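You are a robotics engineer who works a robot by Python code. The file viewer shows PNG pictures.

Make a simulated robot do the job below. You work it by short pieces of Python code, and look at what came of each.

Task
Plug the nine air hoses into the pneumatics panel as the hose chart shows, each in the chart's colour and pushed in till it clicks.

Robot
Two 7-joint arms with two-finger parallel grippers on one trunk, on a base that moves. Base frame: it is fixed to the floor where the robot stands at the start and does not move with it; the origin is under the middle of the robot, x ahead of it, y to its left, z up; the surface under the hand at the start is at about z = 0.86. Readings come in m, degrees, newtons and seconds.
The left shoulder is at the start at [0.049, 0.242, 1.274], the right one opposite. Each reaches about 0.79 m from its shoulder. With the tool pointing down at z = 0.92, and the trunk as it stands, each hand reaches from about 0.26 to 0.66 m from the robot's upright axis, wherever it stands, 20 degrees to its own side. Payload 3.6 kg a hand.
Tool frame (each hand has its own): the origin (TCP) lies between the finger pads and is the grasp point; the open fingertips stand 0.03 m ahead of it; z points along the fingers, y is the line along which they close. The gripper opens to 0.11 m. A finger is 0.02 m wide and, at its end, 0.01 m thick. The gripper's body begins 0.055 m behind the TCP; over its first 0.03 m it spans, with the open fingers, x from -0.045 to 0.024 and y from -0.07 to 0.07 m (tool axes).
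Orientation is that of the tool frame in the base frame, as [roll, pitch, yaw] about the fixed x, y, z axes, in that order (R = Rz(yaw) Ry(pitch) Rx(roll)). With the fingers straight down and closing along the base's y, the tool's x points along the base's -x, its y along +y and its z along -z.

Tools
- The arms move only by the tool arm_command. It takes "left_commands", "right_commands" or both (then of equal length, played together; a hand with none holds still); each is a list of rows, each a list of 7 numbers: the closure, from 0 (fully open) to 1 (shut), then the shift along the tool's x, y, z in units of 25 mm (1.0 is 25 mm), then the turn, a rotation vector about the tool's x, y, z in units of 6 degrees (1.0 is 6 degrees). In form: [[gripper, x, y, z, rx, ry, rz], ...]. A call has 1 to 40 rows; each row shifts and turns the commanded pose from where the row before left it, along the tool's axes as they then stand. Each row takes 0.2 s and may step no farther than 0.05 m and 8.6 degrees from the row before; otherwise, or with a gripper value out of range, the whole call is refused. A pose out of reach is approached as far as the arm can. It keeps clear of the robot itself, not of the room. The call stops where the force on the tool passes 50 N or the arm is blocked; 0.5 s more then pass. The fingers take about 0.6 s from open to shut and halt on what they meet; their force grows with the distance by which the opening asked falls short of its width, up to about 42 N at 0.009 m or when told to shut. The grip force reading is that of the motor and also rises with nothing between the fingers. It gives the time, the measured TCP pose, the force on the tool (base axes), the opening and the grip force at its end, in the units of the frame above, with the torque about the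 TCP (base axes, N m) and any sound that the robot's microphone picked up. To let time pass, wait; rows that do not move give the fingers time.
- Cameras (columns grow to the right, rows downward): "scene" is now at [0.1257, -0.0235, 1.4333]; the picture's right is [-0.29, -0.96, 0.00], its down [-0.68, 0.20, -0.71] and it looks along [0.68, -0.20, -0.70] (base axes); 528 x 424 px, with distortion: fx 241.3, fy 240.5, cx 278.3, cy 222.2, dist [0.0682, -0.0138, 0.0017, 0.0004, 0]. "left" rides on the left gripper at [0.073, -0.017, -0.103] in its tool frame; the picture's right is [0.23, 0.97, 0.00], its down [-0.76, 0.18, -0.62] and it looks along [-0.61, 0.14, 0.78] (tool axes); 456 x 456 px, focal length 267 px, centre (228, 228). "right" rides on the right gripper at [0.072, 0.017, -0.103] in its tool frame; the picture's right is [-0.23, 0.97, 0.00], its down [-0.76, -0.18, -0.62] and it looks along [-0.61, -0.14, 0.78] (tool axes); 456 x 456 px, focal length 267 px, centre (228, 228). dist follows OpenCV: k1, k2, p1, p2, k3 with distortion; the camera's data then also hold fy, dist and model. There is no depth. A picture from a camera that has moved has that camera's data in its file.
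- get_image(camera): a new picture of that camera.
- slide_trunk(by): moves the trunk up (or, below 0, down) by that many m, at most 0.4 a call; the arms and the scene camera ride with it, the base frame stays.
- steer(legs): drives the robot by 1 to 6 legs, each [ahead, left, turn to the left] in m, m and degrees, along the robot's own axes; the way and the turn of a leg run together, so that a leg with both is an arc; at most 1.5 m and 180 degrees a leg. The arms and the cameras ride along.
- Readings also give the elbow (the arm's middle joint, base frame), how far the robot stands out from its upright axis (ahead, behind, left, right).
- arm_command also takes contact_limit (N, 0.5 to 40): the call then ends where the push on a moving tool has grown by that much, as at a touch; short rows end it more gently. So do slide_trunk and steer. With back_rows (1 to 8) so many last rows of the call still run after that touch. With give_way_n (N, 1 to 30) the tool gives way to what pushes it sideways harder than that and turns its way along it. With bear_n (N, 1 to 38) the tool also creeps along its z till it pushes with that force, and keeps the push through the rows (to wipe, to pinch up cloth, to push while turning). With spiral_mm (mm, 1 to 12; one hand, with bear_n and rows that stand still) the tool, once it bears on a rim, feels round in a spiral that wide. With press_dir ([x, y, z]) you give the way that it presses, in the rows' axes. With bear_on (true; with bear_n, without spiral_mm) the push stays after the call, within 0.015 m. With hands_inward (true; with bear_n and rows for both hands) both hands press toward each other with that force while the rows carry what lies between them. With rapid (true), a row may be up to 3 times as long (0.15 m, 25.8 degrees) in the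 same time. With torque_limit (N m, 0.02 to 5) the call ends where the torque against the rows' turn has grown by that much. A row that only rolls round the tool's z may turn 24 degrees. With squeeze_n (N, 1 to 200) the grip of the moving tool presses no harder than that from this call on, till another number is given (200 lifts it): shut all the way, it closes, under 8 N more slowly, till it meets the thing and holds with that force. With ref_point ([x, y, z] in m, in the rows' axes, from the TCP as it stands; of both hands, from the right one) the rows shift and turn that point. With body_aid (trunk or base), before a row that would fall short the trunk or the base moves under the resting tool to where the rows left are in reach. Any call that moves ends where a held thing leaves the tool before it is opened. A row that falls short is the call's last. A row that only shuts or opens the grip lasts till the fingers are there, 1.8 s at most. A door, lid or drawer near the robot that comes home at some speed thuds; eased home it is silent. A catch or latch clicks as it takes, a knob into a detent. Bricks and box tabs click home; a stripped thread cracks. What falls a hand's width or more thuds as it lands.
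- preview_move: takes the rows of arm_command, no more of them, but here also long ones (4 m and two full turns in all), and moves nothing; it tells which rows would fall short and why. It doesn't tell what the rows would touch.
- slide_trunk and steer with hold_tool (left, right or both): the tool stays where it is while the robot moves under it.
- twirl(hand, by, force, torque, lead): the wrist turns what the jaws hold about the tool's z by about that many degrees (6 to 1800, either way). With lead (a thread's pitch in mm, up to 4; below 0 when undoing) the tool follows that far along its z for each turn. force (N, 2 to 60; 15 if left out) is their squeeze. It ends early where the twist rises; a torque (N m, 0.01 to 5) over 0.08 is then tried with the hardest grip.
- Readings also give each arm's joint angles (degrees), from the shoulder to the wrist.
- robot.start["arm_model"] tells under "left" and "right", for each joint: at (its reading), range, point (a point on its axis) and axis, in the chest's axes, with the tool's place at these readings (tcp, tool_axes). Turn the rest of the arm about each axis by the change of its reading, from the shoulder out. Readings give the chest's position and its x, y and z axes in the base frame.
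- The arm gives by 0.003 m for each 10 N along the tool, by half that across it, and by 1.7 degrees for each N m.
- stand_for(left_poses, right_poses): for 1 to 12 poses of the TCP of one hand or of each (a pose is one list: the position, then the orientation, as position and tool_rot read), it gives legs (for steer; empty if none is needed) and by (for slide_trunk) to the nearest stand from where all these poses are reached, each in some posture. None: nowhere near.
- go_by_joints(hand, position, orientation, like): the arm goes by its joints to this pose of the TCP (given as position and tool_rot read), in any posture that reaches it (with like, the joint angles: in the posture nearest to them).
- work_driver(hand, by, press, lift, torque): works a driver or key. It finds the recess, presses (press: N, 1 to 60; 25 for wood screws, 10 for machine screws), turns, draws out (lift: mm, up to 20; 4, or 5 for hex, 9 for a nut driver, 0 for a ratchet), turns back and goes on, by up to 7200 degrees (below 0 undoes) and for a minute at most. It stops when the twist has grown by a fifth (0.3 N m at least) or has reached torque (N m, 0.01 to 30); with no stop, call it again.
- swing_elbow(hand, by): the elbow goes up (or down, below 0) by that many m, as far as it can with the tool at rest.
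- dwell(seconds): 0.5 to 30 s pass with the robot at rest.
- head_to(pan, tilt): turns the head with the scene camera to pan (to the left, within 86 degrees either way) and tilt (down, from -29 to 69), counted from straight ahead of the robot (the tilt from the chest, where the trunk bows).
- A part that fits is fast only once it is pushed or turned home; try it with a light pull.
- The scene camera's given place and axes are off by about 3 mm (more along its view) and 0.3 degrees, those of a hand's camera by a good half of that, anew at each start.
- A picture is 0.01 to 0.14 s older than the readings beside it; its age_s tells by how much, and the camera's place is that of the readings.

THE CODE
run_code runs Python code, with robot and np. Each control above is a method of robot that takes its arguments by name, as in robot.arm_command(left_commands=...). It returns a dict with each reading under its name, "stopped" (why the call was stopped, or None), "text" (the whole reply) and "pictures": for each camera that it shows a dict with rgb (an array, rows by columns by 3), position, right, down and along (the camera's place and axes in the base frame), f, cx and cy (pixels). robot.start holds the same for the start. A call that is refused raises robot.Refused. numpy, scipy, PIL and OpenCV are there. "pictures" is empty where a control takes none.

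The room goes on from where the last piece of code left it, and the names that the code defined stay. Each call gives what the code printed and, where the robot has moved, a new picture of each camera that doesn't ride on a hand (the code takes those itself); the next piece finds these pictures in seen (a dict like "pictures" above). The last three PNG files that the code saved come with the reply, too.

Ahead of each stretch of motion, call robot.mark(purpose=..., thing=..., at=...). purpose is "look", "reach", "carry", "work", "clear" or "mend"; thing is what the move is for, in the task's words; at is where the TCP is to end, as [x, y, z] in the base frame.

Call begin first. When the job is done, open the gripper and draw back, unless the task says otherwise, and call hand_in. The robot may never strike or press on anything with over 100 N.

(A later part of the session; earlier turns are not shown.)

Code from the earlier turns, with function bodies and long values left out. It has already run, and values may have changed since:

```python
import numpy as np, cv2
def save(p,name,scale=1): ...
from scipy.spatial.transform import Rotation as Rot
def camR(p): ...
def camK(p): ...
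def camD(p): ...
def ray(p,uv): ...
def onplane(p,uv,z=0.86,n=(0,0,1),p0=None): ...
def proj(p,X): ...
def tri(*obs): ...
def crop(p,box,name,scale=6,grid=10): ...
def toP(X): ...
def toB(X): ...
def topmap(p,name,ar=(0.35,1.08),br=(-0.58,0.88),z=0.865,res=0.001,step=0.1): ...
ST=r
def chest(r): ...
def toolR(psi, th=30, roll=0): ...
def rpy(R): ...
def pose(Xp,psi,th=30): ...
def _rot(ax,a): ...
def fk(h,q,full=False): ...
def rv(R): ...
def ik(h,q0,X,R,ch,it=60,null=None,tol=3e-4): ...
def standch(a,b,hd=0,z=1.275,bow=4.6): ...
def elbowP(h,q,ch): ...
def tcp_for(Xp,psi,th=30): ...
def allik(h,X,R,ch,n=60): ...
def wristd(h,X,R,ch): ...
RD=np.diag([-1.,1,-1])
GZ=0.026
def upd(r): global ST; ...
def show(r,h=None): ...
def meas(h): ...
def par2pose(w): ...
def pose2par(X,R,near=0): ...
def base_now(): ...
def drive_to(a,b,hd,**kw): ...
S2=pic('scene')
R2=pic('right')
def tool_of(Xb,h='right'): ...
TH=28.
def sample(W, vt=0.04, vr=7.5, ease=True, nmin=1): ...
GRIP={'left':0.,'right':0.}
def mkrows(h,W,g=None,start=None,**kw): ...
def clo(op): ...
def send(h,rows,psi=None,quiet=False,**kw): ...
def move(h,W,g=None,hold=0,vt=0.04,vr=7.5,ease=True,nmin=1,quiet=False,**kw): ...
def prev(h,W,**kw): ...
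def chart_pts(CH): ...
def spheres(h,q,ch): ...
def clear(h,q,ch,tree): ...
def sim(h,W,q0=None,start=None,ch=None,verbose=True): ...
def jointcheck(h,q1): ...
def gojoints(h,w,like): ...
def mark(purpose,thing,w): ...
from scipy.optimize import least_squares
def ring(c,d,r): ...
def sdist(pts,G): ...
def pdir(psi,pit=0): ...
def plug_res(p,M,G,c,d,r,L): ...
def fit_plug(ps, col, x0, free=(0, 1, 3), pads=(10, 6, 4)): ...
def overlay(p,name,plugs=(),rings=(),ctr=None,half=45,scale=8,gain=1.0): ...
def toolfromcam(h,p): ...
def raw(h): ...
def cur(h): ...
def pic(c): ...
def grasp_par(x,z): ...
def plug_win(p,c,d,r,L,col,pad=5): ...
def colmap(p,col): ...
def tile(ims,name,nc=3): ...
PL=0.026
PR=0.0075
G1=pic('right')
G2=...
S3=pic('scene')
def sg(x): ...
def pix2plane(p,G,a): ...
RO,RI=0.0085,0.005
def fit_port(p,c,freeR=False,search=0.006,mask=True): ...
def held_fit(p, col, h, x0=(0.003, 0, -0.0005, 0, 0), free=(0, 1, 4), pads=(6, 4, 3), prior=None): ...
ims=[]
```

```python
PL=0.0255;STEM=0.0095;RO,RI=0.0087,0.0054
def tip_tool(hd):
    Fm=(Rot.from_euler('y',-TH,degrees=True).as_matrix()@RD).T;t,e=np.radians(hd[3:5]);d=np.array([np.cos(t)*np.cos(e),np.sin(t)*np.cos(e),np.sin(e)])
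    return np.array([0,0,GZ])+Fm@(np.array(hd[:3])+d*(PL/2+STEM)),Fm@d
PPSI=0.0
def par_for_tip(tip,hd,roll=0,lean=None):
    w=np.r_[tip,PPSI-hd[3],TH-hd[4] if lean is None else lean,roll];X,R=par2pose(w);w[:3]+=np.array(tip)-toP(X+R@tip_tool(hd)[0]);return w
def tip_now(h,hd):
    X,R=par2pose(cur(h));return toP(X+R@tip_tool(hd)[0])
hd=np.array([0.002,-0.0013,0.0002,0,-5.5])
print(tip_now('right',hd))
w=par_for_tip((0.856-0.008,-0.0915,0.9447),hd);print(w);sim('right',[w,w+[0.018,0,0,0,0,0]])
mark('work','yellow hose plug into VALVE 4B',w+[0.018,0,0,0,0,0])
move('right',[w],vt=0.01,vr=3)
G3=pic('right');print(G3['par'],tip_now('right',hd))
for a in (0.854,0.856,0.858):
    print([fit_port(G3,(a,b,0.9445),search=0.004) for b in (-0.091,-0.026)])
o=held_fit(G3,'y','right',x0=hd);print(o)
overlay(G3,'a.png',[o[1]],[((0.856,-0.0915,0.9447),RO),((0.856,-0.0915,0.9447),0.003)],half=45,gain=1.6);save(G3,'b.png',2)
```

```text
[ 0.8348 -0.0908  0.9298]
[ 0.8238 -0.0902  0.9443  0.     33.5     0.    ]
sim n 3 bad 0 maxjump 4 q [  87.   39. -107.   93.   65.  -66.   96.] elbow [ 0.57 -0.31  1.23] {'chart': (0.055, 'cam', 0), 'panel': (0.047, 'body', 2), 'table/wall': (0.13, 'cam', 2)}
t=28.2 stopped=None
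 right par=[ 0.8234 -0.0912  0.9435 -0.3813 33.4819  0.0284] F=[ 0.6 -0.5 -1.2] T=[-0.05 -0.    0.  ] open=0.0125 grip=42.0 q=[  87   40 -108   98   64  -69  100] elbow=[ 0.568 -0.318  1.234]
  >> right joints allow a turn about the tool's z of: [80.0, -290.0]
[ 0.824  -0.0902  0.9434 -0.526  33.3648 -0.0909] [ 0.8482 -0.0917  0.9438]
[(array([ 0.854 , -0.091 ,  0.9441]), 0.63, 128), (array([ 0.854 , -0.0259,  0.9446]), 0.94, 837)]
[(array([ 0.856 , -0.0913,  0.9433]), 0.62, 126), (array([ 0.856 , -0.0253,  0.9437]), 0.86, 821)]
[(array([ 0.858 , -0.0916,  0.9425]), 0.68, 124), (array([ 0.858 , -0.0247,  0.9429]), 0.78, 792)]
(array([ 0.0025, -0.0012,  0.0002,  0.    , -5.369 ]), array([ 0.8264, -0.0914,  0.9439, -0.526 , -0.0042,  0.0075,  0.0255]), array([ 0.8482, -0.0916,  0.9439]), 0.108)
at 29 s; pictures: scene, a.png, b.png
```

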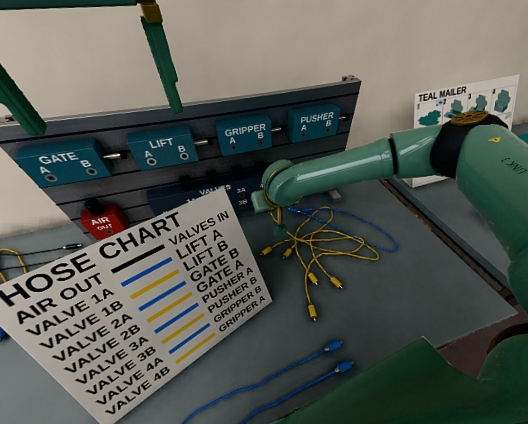

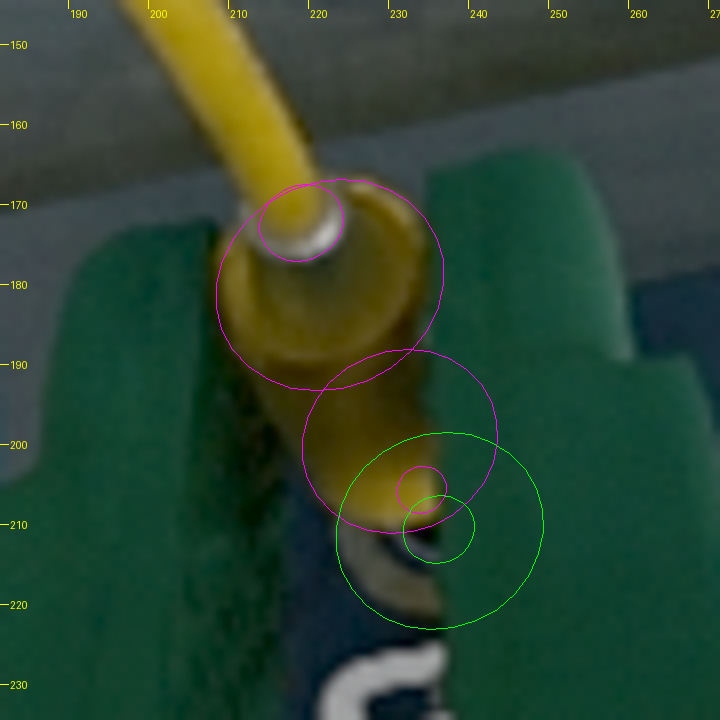

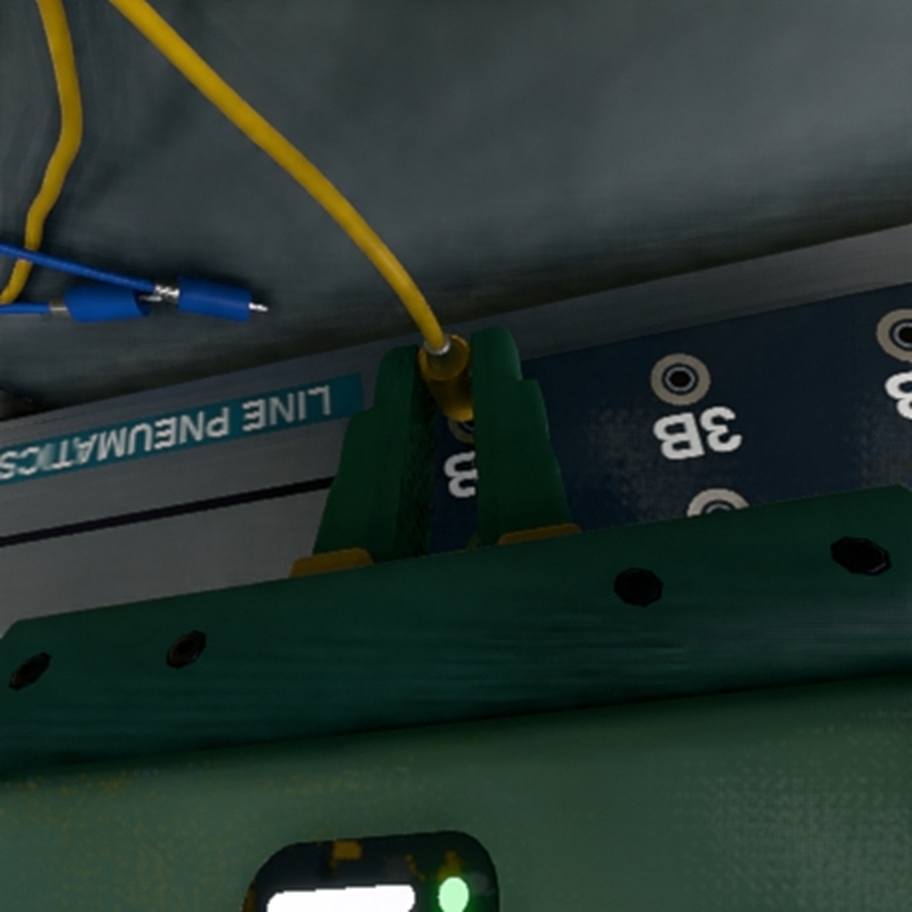

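```python
w=cur('right');w1=w+[0.002,0.0005,0.0003,0,0,0];w2=w1+[0.018,0,0,0,0,0]
r=move('right',[w1,w2],vt=0.002,ease=False,contact_limit=6)
print(tip_now('right',hd))
G4=pic('right');print(tip_now('right',hd))
o=held_fit(G4,'y','right',x0=hd);print(o);print([fit_port(G4,(a,-0.026,0.9445),search=0.004) for a in (0.854,0.856)])
overlay(G4,'a.png',[o[1]],[((0.854,-0.091,0.9443),RO),((0.854,-0.091,0.9443),0.003)],half=45,gain=1.6)
```

```text
t=31.6 stopped=stopped in row 11 (right hand): the force on the tool changed by as much as was asked; the commanded pose now lies on the row's line, as far along as the tool got
 right par=[ 0.837  -0.0893  0.9425 -0.5354 33.0648 -0.2584] F=[-1.  -0.   0.2] T=[-0.02 -0.04 -0.02] open=0.0125 grip=41.8 q=[  87   39 -107   94   66  -68   97] elbow=[ 0.564 -0.311  1.23 ]
  >> right joints allow a turn about the tool's z of: [80.0, -280.0]
  >> stopped in row 11 (right hand): the force on the tool changed by as much as was asked; the commanded pose now lies on the row's line, as far along as the tool got
[ 0.8612 -0.0908  0.9428]
[ 0.8629 -0.0901  0.9439]
(array([ 0.0032, -0.0011,  0.0002,  0.    , -2.0093]), array([ 0.8418, -0.0898,  0.9442, -0.4127,  3.1223,  0.0075,  0.0255]), array([ 0.8635, -0.0899,  0.9454]), 0.129)
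[(array([ 0.854 , -0.025 ,  0.9461]), 0.81, 989), (array([ 0.856 , -0.0244,  0.9452]), 0.77, 963)]
at 32 s; pictures: scene, a.png
```

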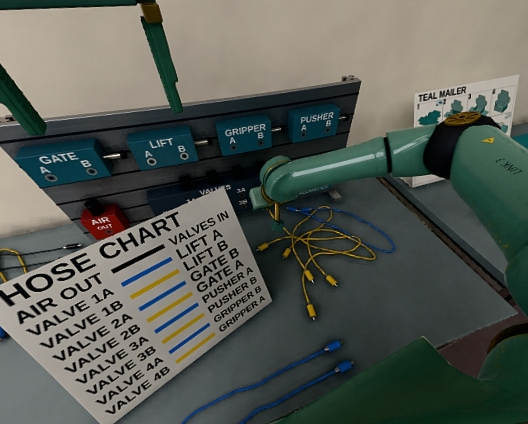

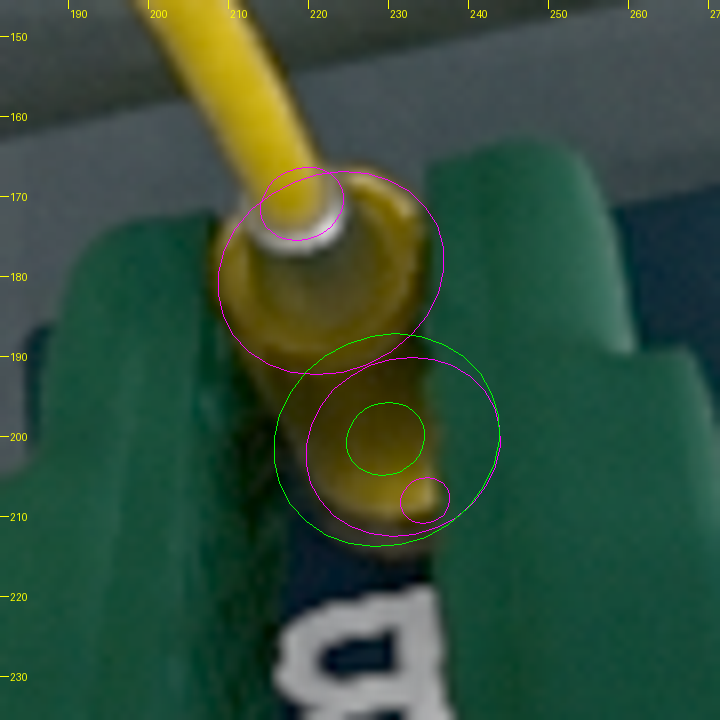

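```python
w=cur('right')
r=move('right',[w+[0.010,0,0,0,0,0]],vt=0.002,ease=False,contact_limit=25)
print(tip_now('right',hd));print(r.keys())
```

```text
t=32.8 stopped=None
 right par=[ 0.8438 -0.0884  0.9434 -0.3705 32.9317 -0.1554] F=[-12.8  -0.7  -0.5] T=[ 0.01  0.26 -0.01] open=0.0125 grip=42.0 q=[  87   38 -107   92   66  -67   96] elbow=[ 0.571 -0.306  1.23 ]
  >> right joints allow a turn about the tool's z of: [80.0, -280.0]
  >> heard: snap
[ 0.8681 -0.0898  0.9436]
dict_keys(['stopped', 'text', 'time', 'left_position', 'left_tool_rot', 'left_contact_force', 'left_torque', 'left_opening', 'left_grip_force', 'left_joint angles', 'left_elbow', 'right_position', 'right_tool_rot', 'right_contact_force', 'right_torque', 'right_opening', 'right_grip_force', 'right_joint angles', 'right_elbow', "right joints allow a turn about the tool's z of", 'trunk travel left (down, up)', 'robot x, y, heading', 'stands out', 'chest position', 'chest axes', 'head pan, tilt', 'heard', 'pictures'])
at 33 s; pictures: scene
```

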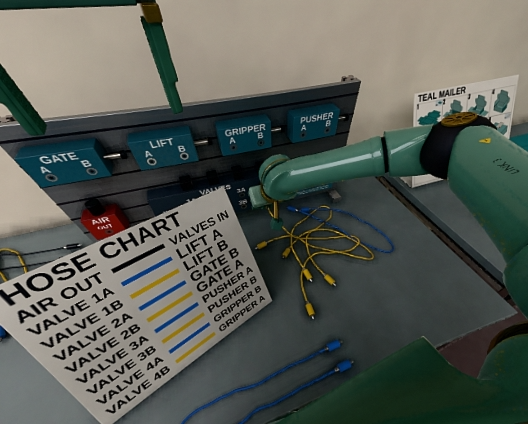

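```python
def shift_rows(h,d,n,g=None):
    X,R=par2pose(cur(h));v=R.T@toB(d)/n/0.025;return [[GRIP[h] if g is None else g]+list(map(float,v))+[0,0,0] for _ in range(n)]
r=send('right',shift_rows('right',(-0.005,0,0),3)+shift_rows('right',(0,0,0),2))
G5=pic('right');print(tip_now('right',hd),[fit_port(G5,(a,-0.026,0.9445),search=0.004) for a in (0.854,0.856,0.858)])
overlay(G5,'a.png',ctr=(228,195),half=45,gain=1.6)
```

```text
t=34.1 stopped=None
 right par=[ 0.8438 -0.0884  0.9434 -0.6273 33.5319 -0.2378] F=[-1.3  0.9 -1.7] T=[-0.    0.06  0.02] open=0.0125 grip=41.9 q=[  87   39 -107   93   66  -67   96] elbow=[ 0.572 -0.308  1.233]
  >> right joints allow a turn about the tool's z of: [80.0, -280.0]
[ 0.8676 -0.0911  0.9422] [(array([ 0.854 , -0.0259,  0.9441]), 0.81, 1054), (array([ 0.856 , -0.0252,  0.9432]), 0.85, 1019), (array([ 0.858 , -0.0245,  0.9422]), 0.76, 995)]
at 34 s; pictures: scene, a.png
```

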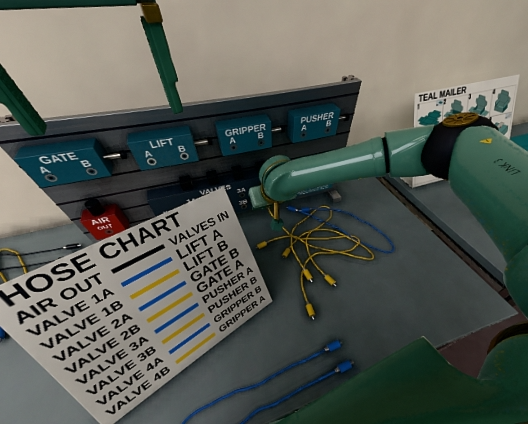

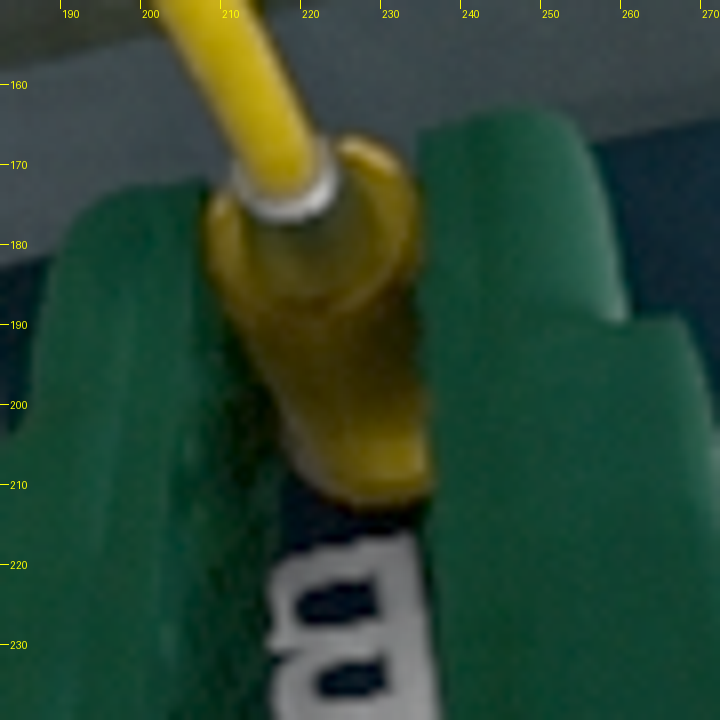

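```python
r=send('right',shift_rows('right',(-0.0025,0,0),1)+shift_rows('right',(0,0,0),2))
print(tip_now('right',hd))
S4=pic('scene');topmap(S4,'a.png',ar=(0.38,0.9),br=(-0.55,0.25),z=0.865,res=0.0006,step=0.05)
```

```text
t=34.9 stopped=None
 right par=[ 0.8434 -0.0896  0.9416 -0.1997 33.6981 -0.2327] F=[ 4.5  0.8 -2.2] T=[ 0.04 -0.03  0.04] open=0.0125 grip=41.7 q=[  87   39 -107   93   65  -67   97] elbow=[ 0.57  -0.312  1.23 ]
  >> right joints allow a turn about the tool's z of: [80.0, -280.0]
[ 0.8676 -0.0909  0.9421]
at 35 s; pictures: scene, a.png
```

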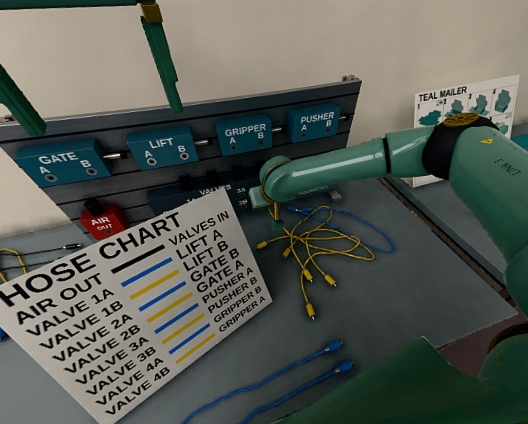

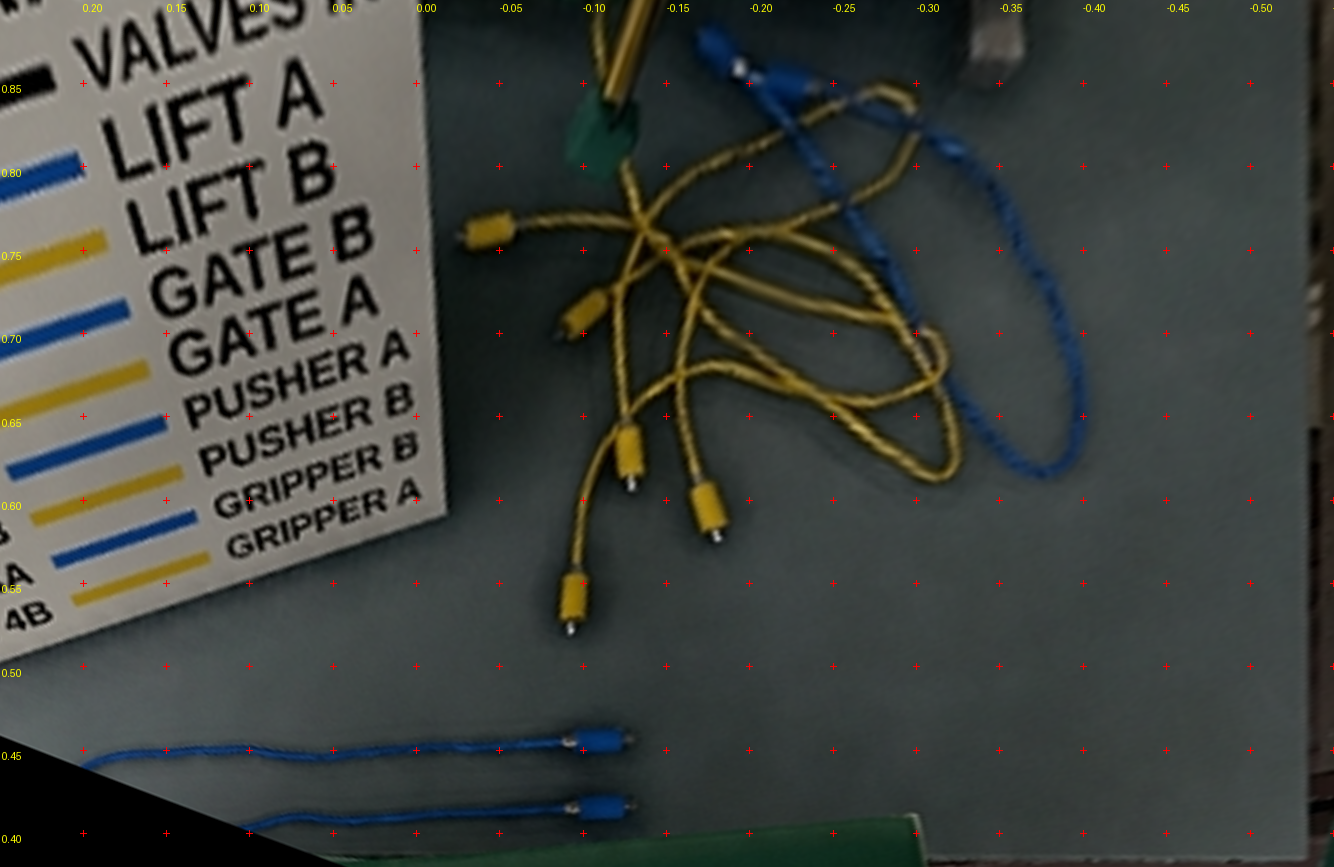

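```python
send('right',shift_rows('right',(0.0018,0,0),1)+[[clo(0.03),0,0,0,0,0,0]],quiet=True)
w=cur('right');W=[w+[-0.018,0,0.03,0,0,0],[0.72,-0.16,1.06,0,20,0]]
sim('right',W)
mark('clear','yellow hose plug in VALVE 4B',W[-1])
move('right',W)
R6=pic('right');S5=pic('scene');save(R6,'a.png',2.2);crop(S5,(200,120,430,340),'b.png',5)
ch=chest(ST)
for wv in ([0.415,-0.108,0.868,-90,TH,0],):
    wv=np.array(wv)
    for q in allik('right',*par2pose(wv+[0,0,0.06,0,0,0]),ch,80):
        print(q.round(0),elbowP('right',q,ch).round(2))
        if q[5]>0: sim('right',[wv,wv+[0.02,0,0.08,0,0,0],[0.6,-0.17,1.0,-30,TH,0],[0.79,-0.09,0.99,0,TH,0],[0.84,-0.09,0.988,0,TH,0]],q0=q,start=wv+[0,0,0.06,0,0,0])
```

```text
sim n 8 bad 0 maxjump 7 q [ 106.   61. -106.  121.   99.  -88.   93.] elbow [ 0.49 -0.4   1.3 ] {'chart': (0.055, 'body', 2), 'panel': (0.055, 'body', 0), 'table/wall': (0.14, 'cam', 0)}
t=37.4 stopped=None
 right par=[ 0.7198 -0.158   1.0594  0.111  20.098  -0.0661] F=[ 0.  -0.6  0.1] T=[0.03 0.02 0.  ] open=0.0304 grip=0.1 q=[ 105   61 -105  121   99  -88   94] elbow=[ 0.493 -0.402  1.299]
  >> right joints allow a turn about the tool's z of: [80.0, -260.0]
at 37 s; pictures: scene, a.png, b.png
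```

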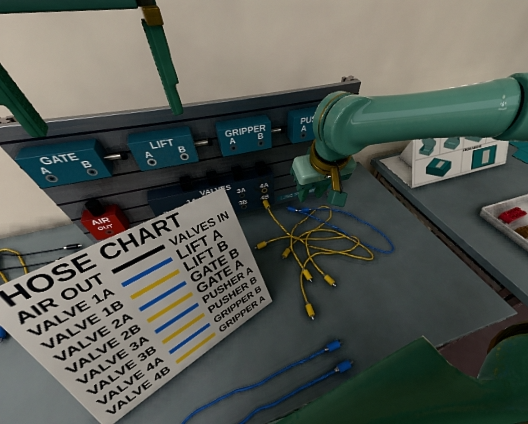

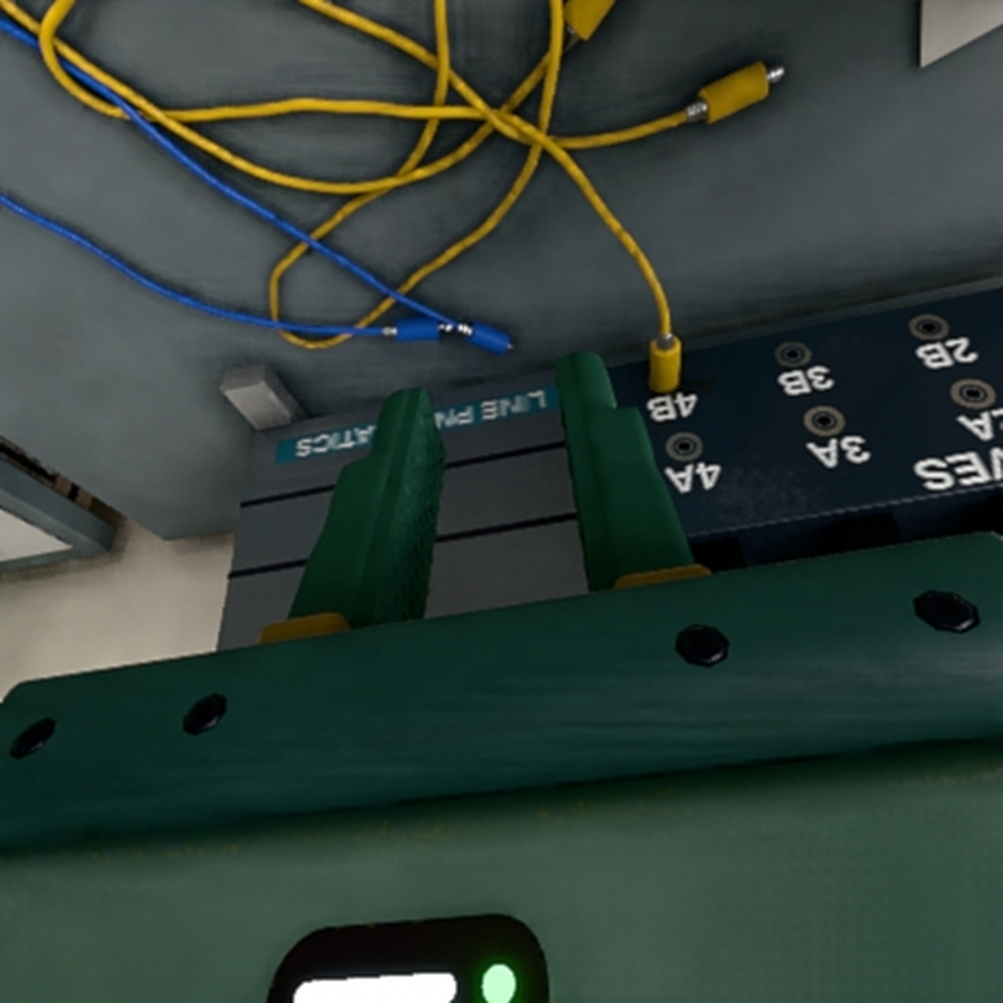

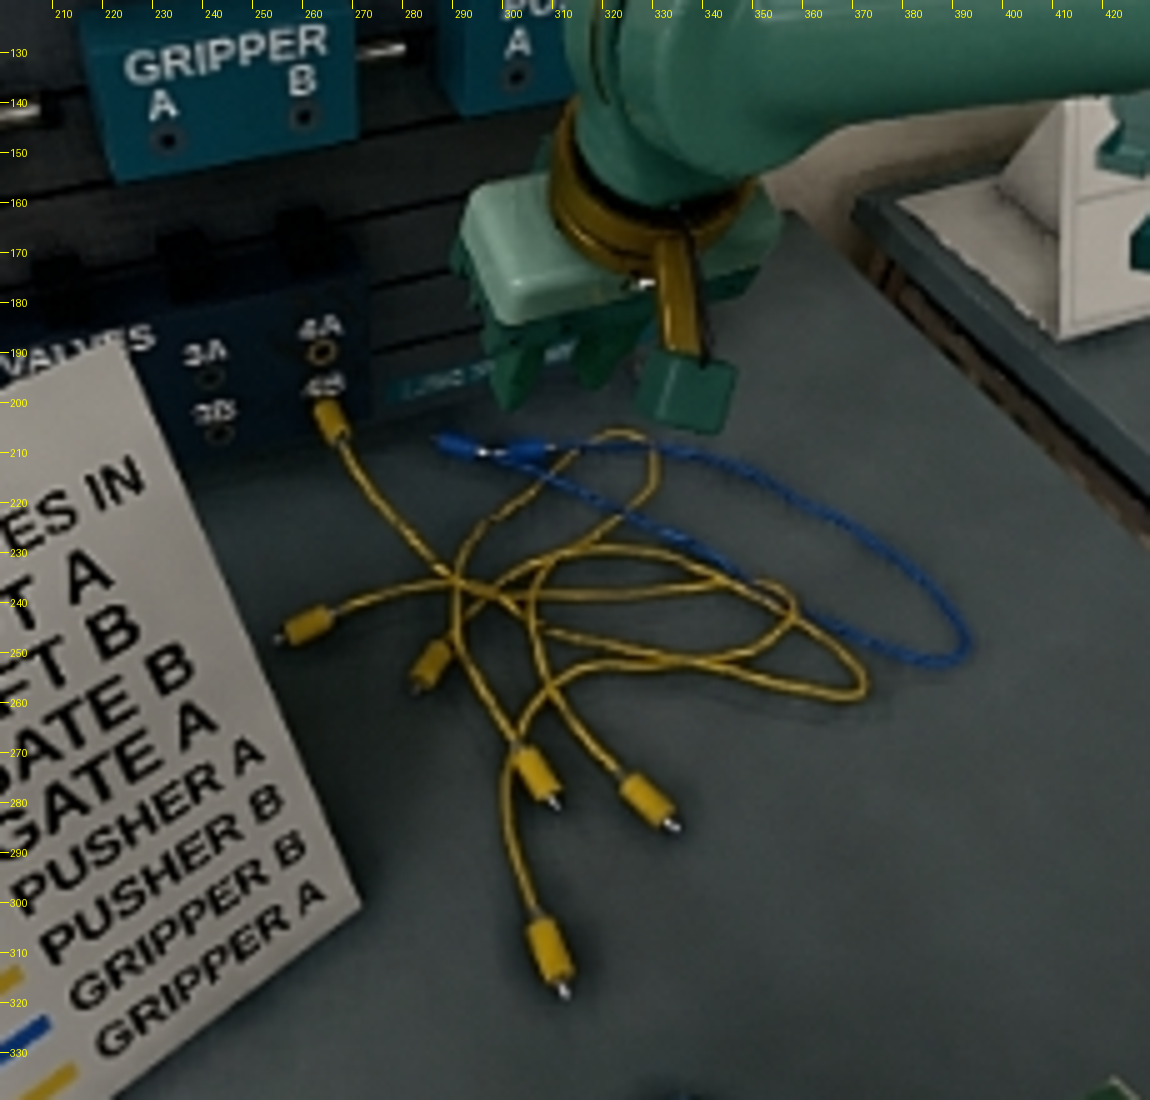

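```python
topmap(R6,'a.png',ar=(0.66,0.95),br=(-0.40,0.02),z=0.8675,res=0.0003,step=0.05)
for nm,c in dict(v4A=(-0.091,0.988),v3A=(-0.026,0.988),v2A=(0.039,0.988),v3B=(-0.026,0.944),v2B=(0.039,0.944)).items(): print(nm,fit_port(R6,(0.857,)+c))
for uv in [(130,196),(200,178),(250,170)]: print(toP(onplane(R6,uv,0.86)))
crop(R6,(150,120,330,230),'b.png',7)
```

```text
v4A (array([ 0.857 , -0.0904,  0.9875]), 0.77, 236)
v3A (array([ 0.857 , -0.0247,  0.9881]), 0.91, 261)
v2A (array([0.857 , 0.0405, 0.9888]), 0.83, 288)
v3B (array([ 0.857 , -0.0245,  0.9436]), 0.7, 202)
v2B (array([0.857 , 0.0407, 0.9443]), 0.88, 228)
[ 0.9231 -0.3584  0.86  ]
[ 0.9165 -0.2323  0.86  ]
[ 0.9227 -0.1516  0.86  ]
at 37 s; pictures: a.png, b.png
```

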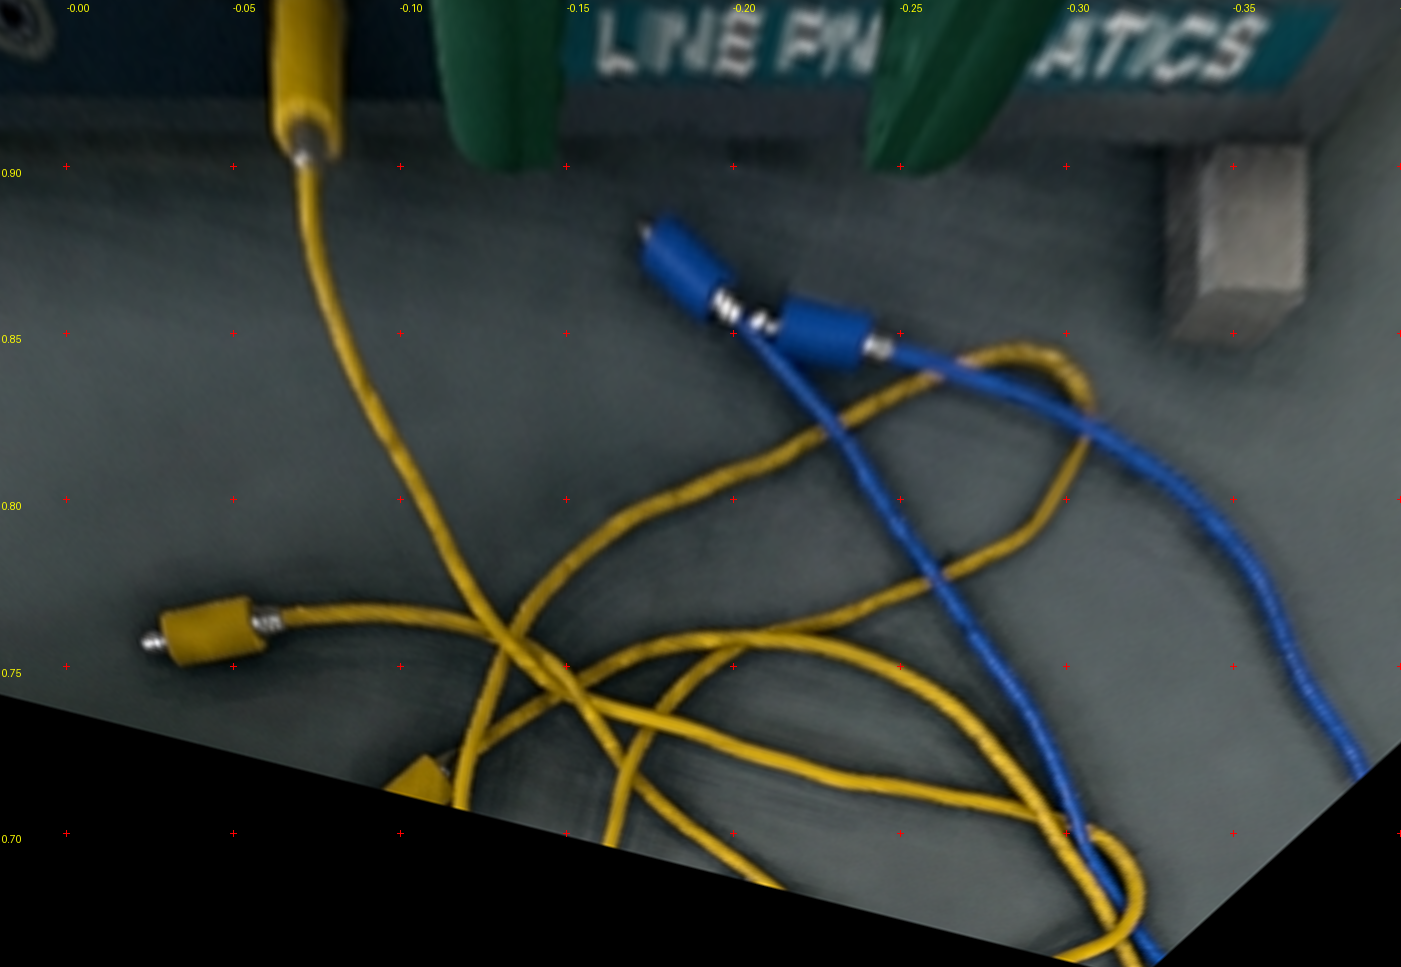

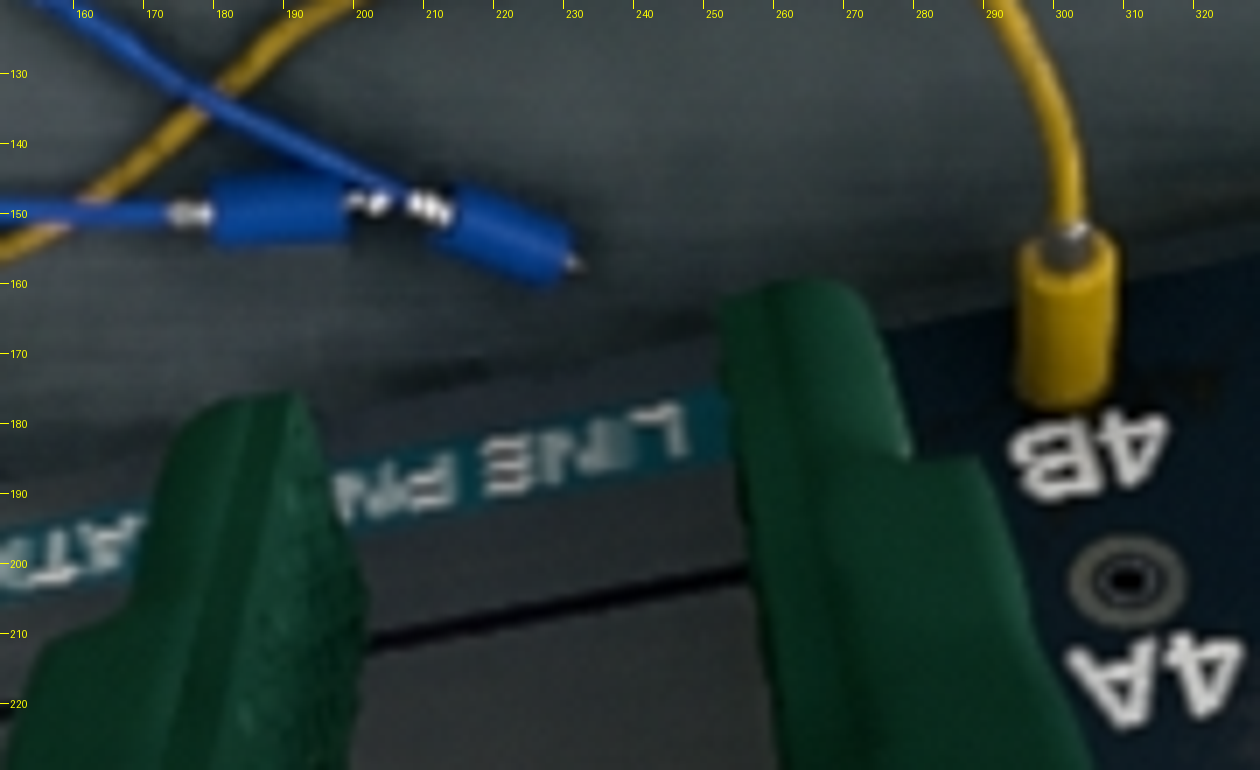

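```python
X,R=toolfromcam('right',R2)
for uv in [(399,66),(412,63)]: print(R.T@(onplane(S2,uv,n=R[:,0],p0=X-R[:,0]*0.045)-X))
x,e_=fit_plug([R6],'b',[0.869,-0.186,0.8675,42],pads=(4,3));print(x,e_)
def grasp_par(x,z,lean=TH,dpsi=0,back=0.002):
    t=np.radians(x[3]);return np.array([x[0]-back*np.cos(t),x[1]-back*np.sin(t),z,x[3]+dpsi,lean,0])
def corners(w,op):
    X,R=par2pose(w);pts=[(sx*0.024,sy*0.054,z) for sx in(-1,1) for sy in(-1,1) for z in(-0.055,-0.1)]+[(sx*0.01,sy*(op/2+0.012),0.03) for sx in(-1,1) for sy in(-1,1)]+[(sx*0.01,sy*(op/2+0.016),0.01) for sx in(-1,1) for sy in(-1,1)]+[(-0.045,sy*0.03,z) for sy in(-1,1) for z in (-0.06,-0.1)]
    return toP(X+np.array(pts)@R.T)
wg=grasp_par(x,0.8695,31,-5);print(wg,corners(wg,0.026)[:,0].round(3))
wp=wg+[-0.006,-0.005,0.028,0,0,0];W=[[0.81,-0.2,0.97,22,28,0],wp]
sim('right',W+[wg])
mark('reach','blue hose plug',wg)
move('right',W,g=clo(0.026))
A1=pic('right');x1,e_=fit_plug([A1],'b',x,pads=(6,4));print(x1,e_)
overlay(A1,'a.png',[x1],half=70,scale=6,gain=1.5)
```

```text
[-0.045   0.0146 -0.0896]
[-0.045  -0.0028 -0.0898]
[ 0.8695 -0.1855  0.8675 47.3585  0.      0.0075  0.0255] 0.16777892936160788
[ 0.8682 -0.187   0.8695 42.3585 31.      0.    ] [0.889 0.872 0.816 0.799 0.859 0.841 0.786 0.769 0.893 0.859 0.88  0.847 0.888 0.849 0.875 0.836 0.884 0.869 0.844 0.829]
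sim n 11 bad 0 maxjump 15 q [ 72.  45. -95.  62. 113. -42. -19.] elbow [ 0.54 -0.34  1.18] {'chart': (0.134, 'body', 0), 'panel': (-0.019, 'body', 10), 'table/wall': (0.061, 'cam', 10)}
t=39.5 stopped=None
 right par=[ 0.8637 -0.1943  0.9002 42.1099 31.0425  0.1783] F=[ 0.1 -0.2 -0.1] T=[-0.05  0.03  0.01] open=0.0268 grip=0.1 q=[ 76  49 -96  68 111 -44 -14] elbow=[ 0.529 -0.354  1.197]
  >> right joints allow a turn about the tool's z of: [220.0, -160.0]
[ 0.8714 -0.1876  0.8675 46.4575  0.      0.0075  0.0255] 0.11848860984905286
at 39 s; pictures: scene, a.png
```

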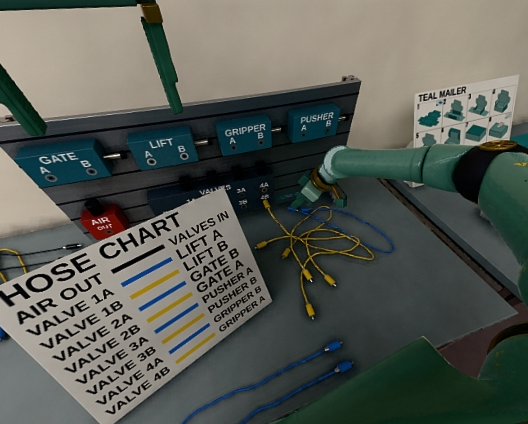

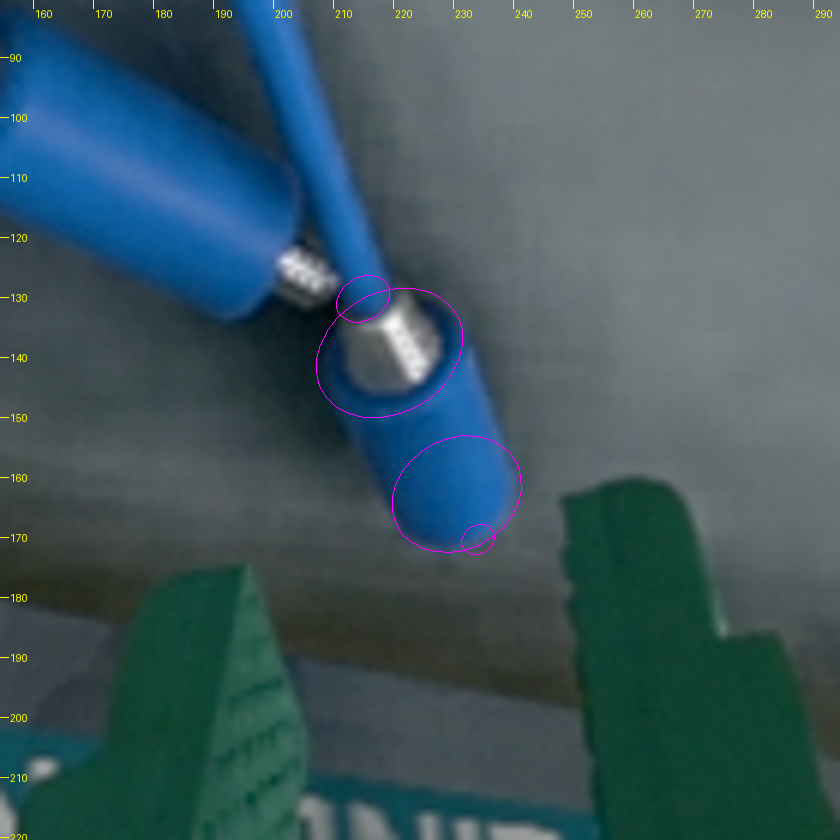

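```python
def colmap(p,col):
    I=p['rgb'].astype(float);r,g,b=I[...,0],I[...,1],I[...,2]
    if col=='y': return np.clip(((r-b)/(r+g+b+12)-0.05)/0.28,0,1)
    if col=='b': return np.clip(((b-np.maximum(r,0.55*g))/(b+r+25)-0.13)/0.26,0,1)
x1,e_=fit_plug([A1],'b',x1,free=(0,1,3,4),pads=(5,3));print(x1,e_)
x1b,e_=fit_plug([A1],'b',[0.871,-0.187,0.8675,44],free=(0,1,3),pads=(5,3));print(x1b,e_)
overlay(A1,'b.png',[x1],half=40,scale=8,gain=1.5)
wg=grasp_par(x1b,0.866,31,-4,0.003);t=np.radians(wg[3]);wg[:2]+=0.002*np.array([-np.sin(t),np.cos(t)]);print(wg,corners(wg,0.026)[:,0].round(3))
move('right',[wg+[0,0,0.012,0,0,0]],vt=0.012,quiet=True)
r=move('right',[wg],vt=0.003,ease=False,contact_limit=3)
A2=pic('right');print(raw('right'),A2['par'])
x2,e_=fit_plug([A2],'b',x1b,pads=(5,3));print(x2,e_)
overlay(A2,'a.png',[x2],half=60,scale=7,gain=1.5)
```

```text
[ 0.8717 -0.1873  0.8675 45.6817 -2.1645  0.0075  0.0255] 0.1482420771193052
[ 0.8715 -0.1875  0.8675 46.1561  0.      0.0075  0.0255] 0.1521305322841229
[ 0.8681 -0.1882  0.866  42.1561 31.      0.    ] [0.889 0.871 0.816 0.799 0.858 0.841 0.786 0.769 0.893 0.859 0.88  0.847 0.888 0.849 0.875 0.836 0.884 0.869 0.844 0.828]
t=42.5 stopped=stopped in row 4 (right hand): the force on the tool changed by as much as was asked; the commanded pose now lies on the row's line, as far along as the tool got
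 right par=[ 0.8674 -0.1875  0.8692 41.934  31.216  -0.0558] F=[-0.6 -0.1  0.2] T=[ 0.02  0.01 -0.03] open=0.0268 grip=0.1 q=[ 72  45 -94  62 112 -42 -19] elbow=[ 0.535 -0.342  1.177]
  >> right joints allow a turn about the tool's z of: [220.0, -150.0]
  >> stopped in row 4 (right hand): the force on the tool changed by as much as was asked; the commanded pose now lies on the row's line, as far along as the tool got
[ 0.8688 -0.1865  0.8693 42.0554 31.2003  0.2566] [ 0.8672 -0.1872  0.8701 42.167  31.2762  0.1141]
[ 0.8731 -0.1848  0.8675 46.3206  0.      0.0075  0.0255] 0.10889528503042156
at 42 s; pictures: scene, b.png, a.png
```

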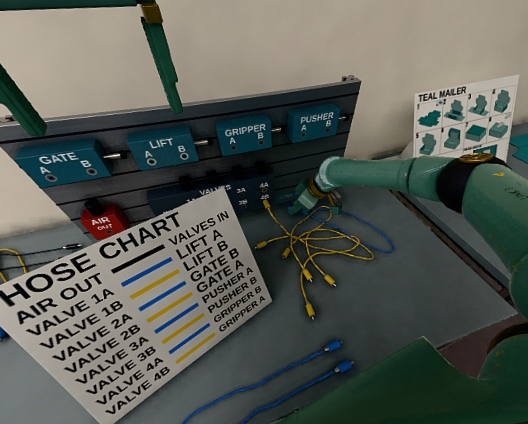

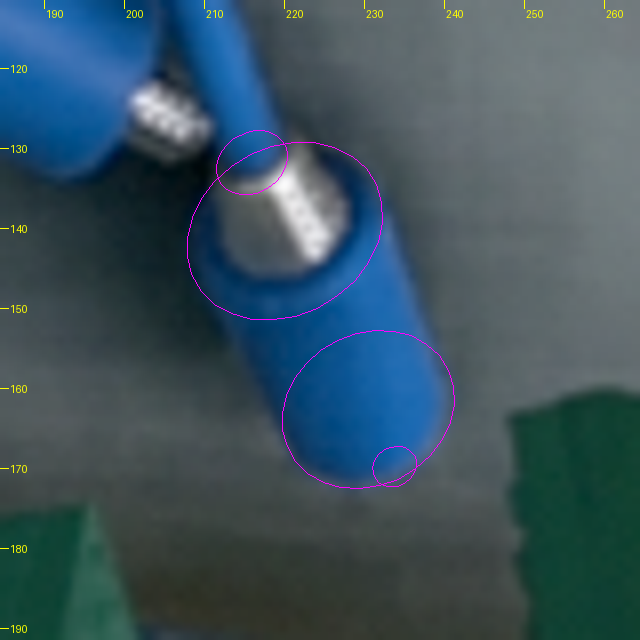

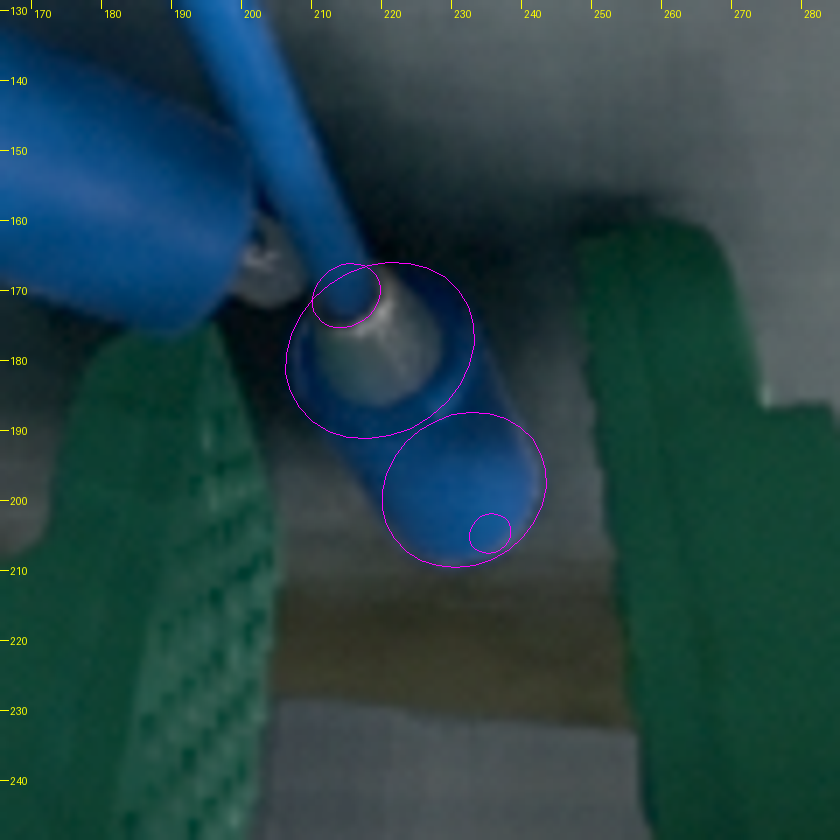

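```python
def shut(h,lift=0.0004):
    r=send(h,shift_rows(h,(0,0,lift),1,g=1)+[[1,0,0,0,0,0,0]],quiet=True);print('opening',r[h+'_opening'],r[h+'_grip_force'],r['stopped']);return 0.0105<r[h+'_opening']<0.0145
PORT=dict(v4B=(0.857,-0.0908,0.9438),v4A=(0.857,-0.0906,0.9878),v3A=(0.857,-0.0253,0.988),v3B=(0.857,-0.0253,0.944),v2A=(0.857,0.040,0.9883),v2B=(0.857,0.040,0.9443))
ok=shut('right')
if ok:
    hd=np.array([0.004,-0.0013,-0.0012,0,-3.]);w=cur('right');wt=par_for_tip(np.array(PORT['v4A'])-[0.016,0,0],hd)
    W=[w+[-0.015,-0.008,0.035,-3,0,0],[0.81,-0.15,0.975,15,31,0],wt];sim('right',W)
    mark('carry','blue hose plug to VALVE 4A',wt+[0.026,0,0,0,0,0])
    move('right',W,vt=0.03)
    G2=pic('right');o=held_fit(G2,'b','right',x0=hd);print(o)
    print([fit_port(G2,PORT[k],search=0.004) for k in ('v4A','v3A','v3B','v2A')])
    overlay(G2,'a.png',[o[1]],[(PORT['v4A'],RO),(PORT['v4A'],0.003)],half=45,gain=1.6);save(G2,'b.png',2)
```

```text
opening 0.0121 42.1 None
sim n 10 bad 0 maxjump 18 q [  92.   43. -105.  102.   74.  -75.   98.] elbow [ 0.56 -0.33  1.25] {'chart': (0.052, 'body', 9), 'panel': (-0.012, 'body', 0), 'table/wall': (0.074, 'cam', 0)}
t=45.5 stopped=None
 right par=[ 0.8155 -0.0865  0.989  -0.0914 31.076  -0.314 ] F=[-0.3  0.5 -1.1] T=[-0.03 -0.04 -0.04] open=0.0121 grip=42.3 q=[  91   42 -104  102   75  -77   98] elbow=[ 0.563 -0.326  1.254]
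  >> right joints allow a turn about the tool's z of: [80.0, -280.0]
(array([ 0.0047, -0.0013, -0.0012,  0.    , -7.6649]), array([ 0.8218, -0.089 ,  0.988 , -0.3233, -4.5919,  0.0075,  0.0255]), array([ 0.8435, -0.0891,  0.9862]), 0.26)
[(array([ 0.857 , -0.0914,  0.9878]), 0.63, 305), (array([ 0.857 , -0.0253,  0.9881]), 0.94, 735), (array([ 0.857 , -0.0252,  0.9434]), 0.85, 561), (array([0.857 , 0.0403, 0.9884]), 0.87, 767)]
at 46 s; pictures: scene, a.png, b.png
```

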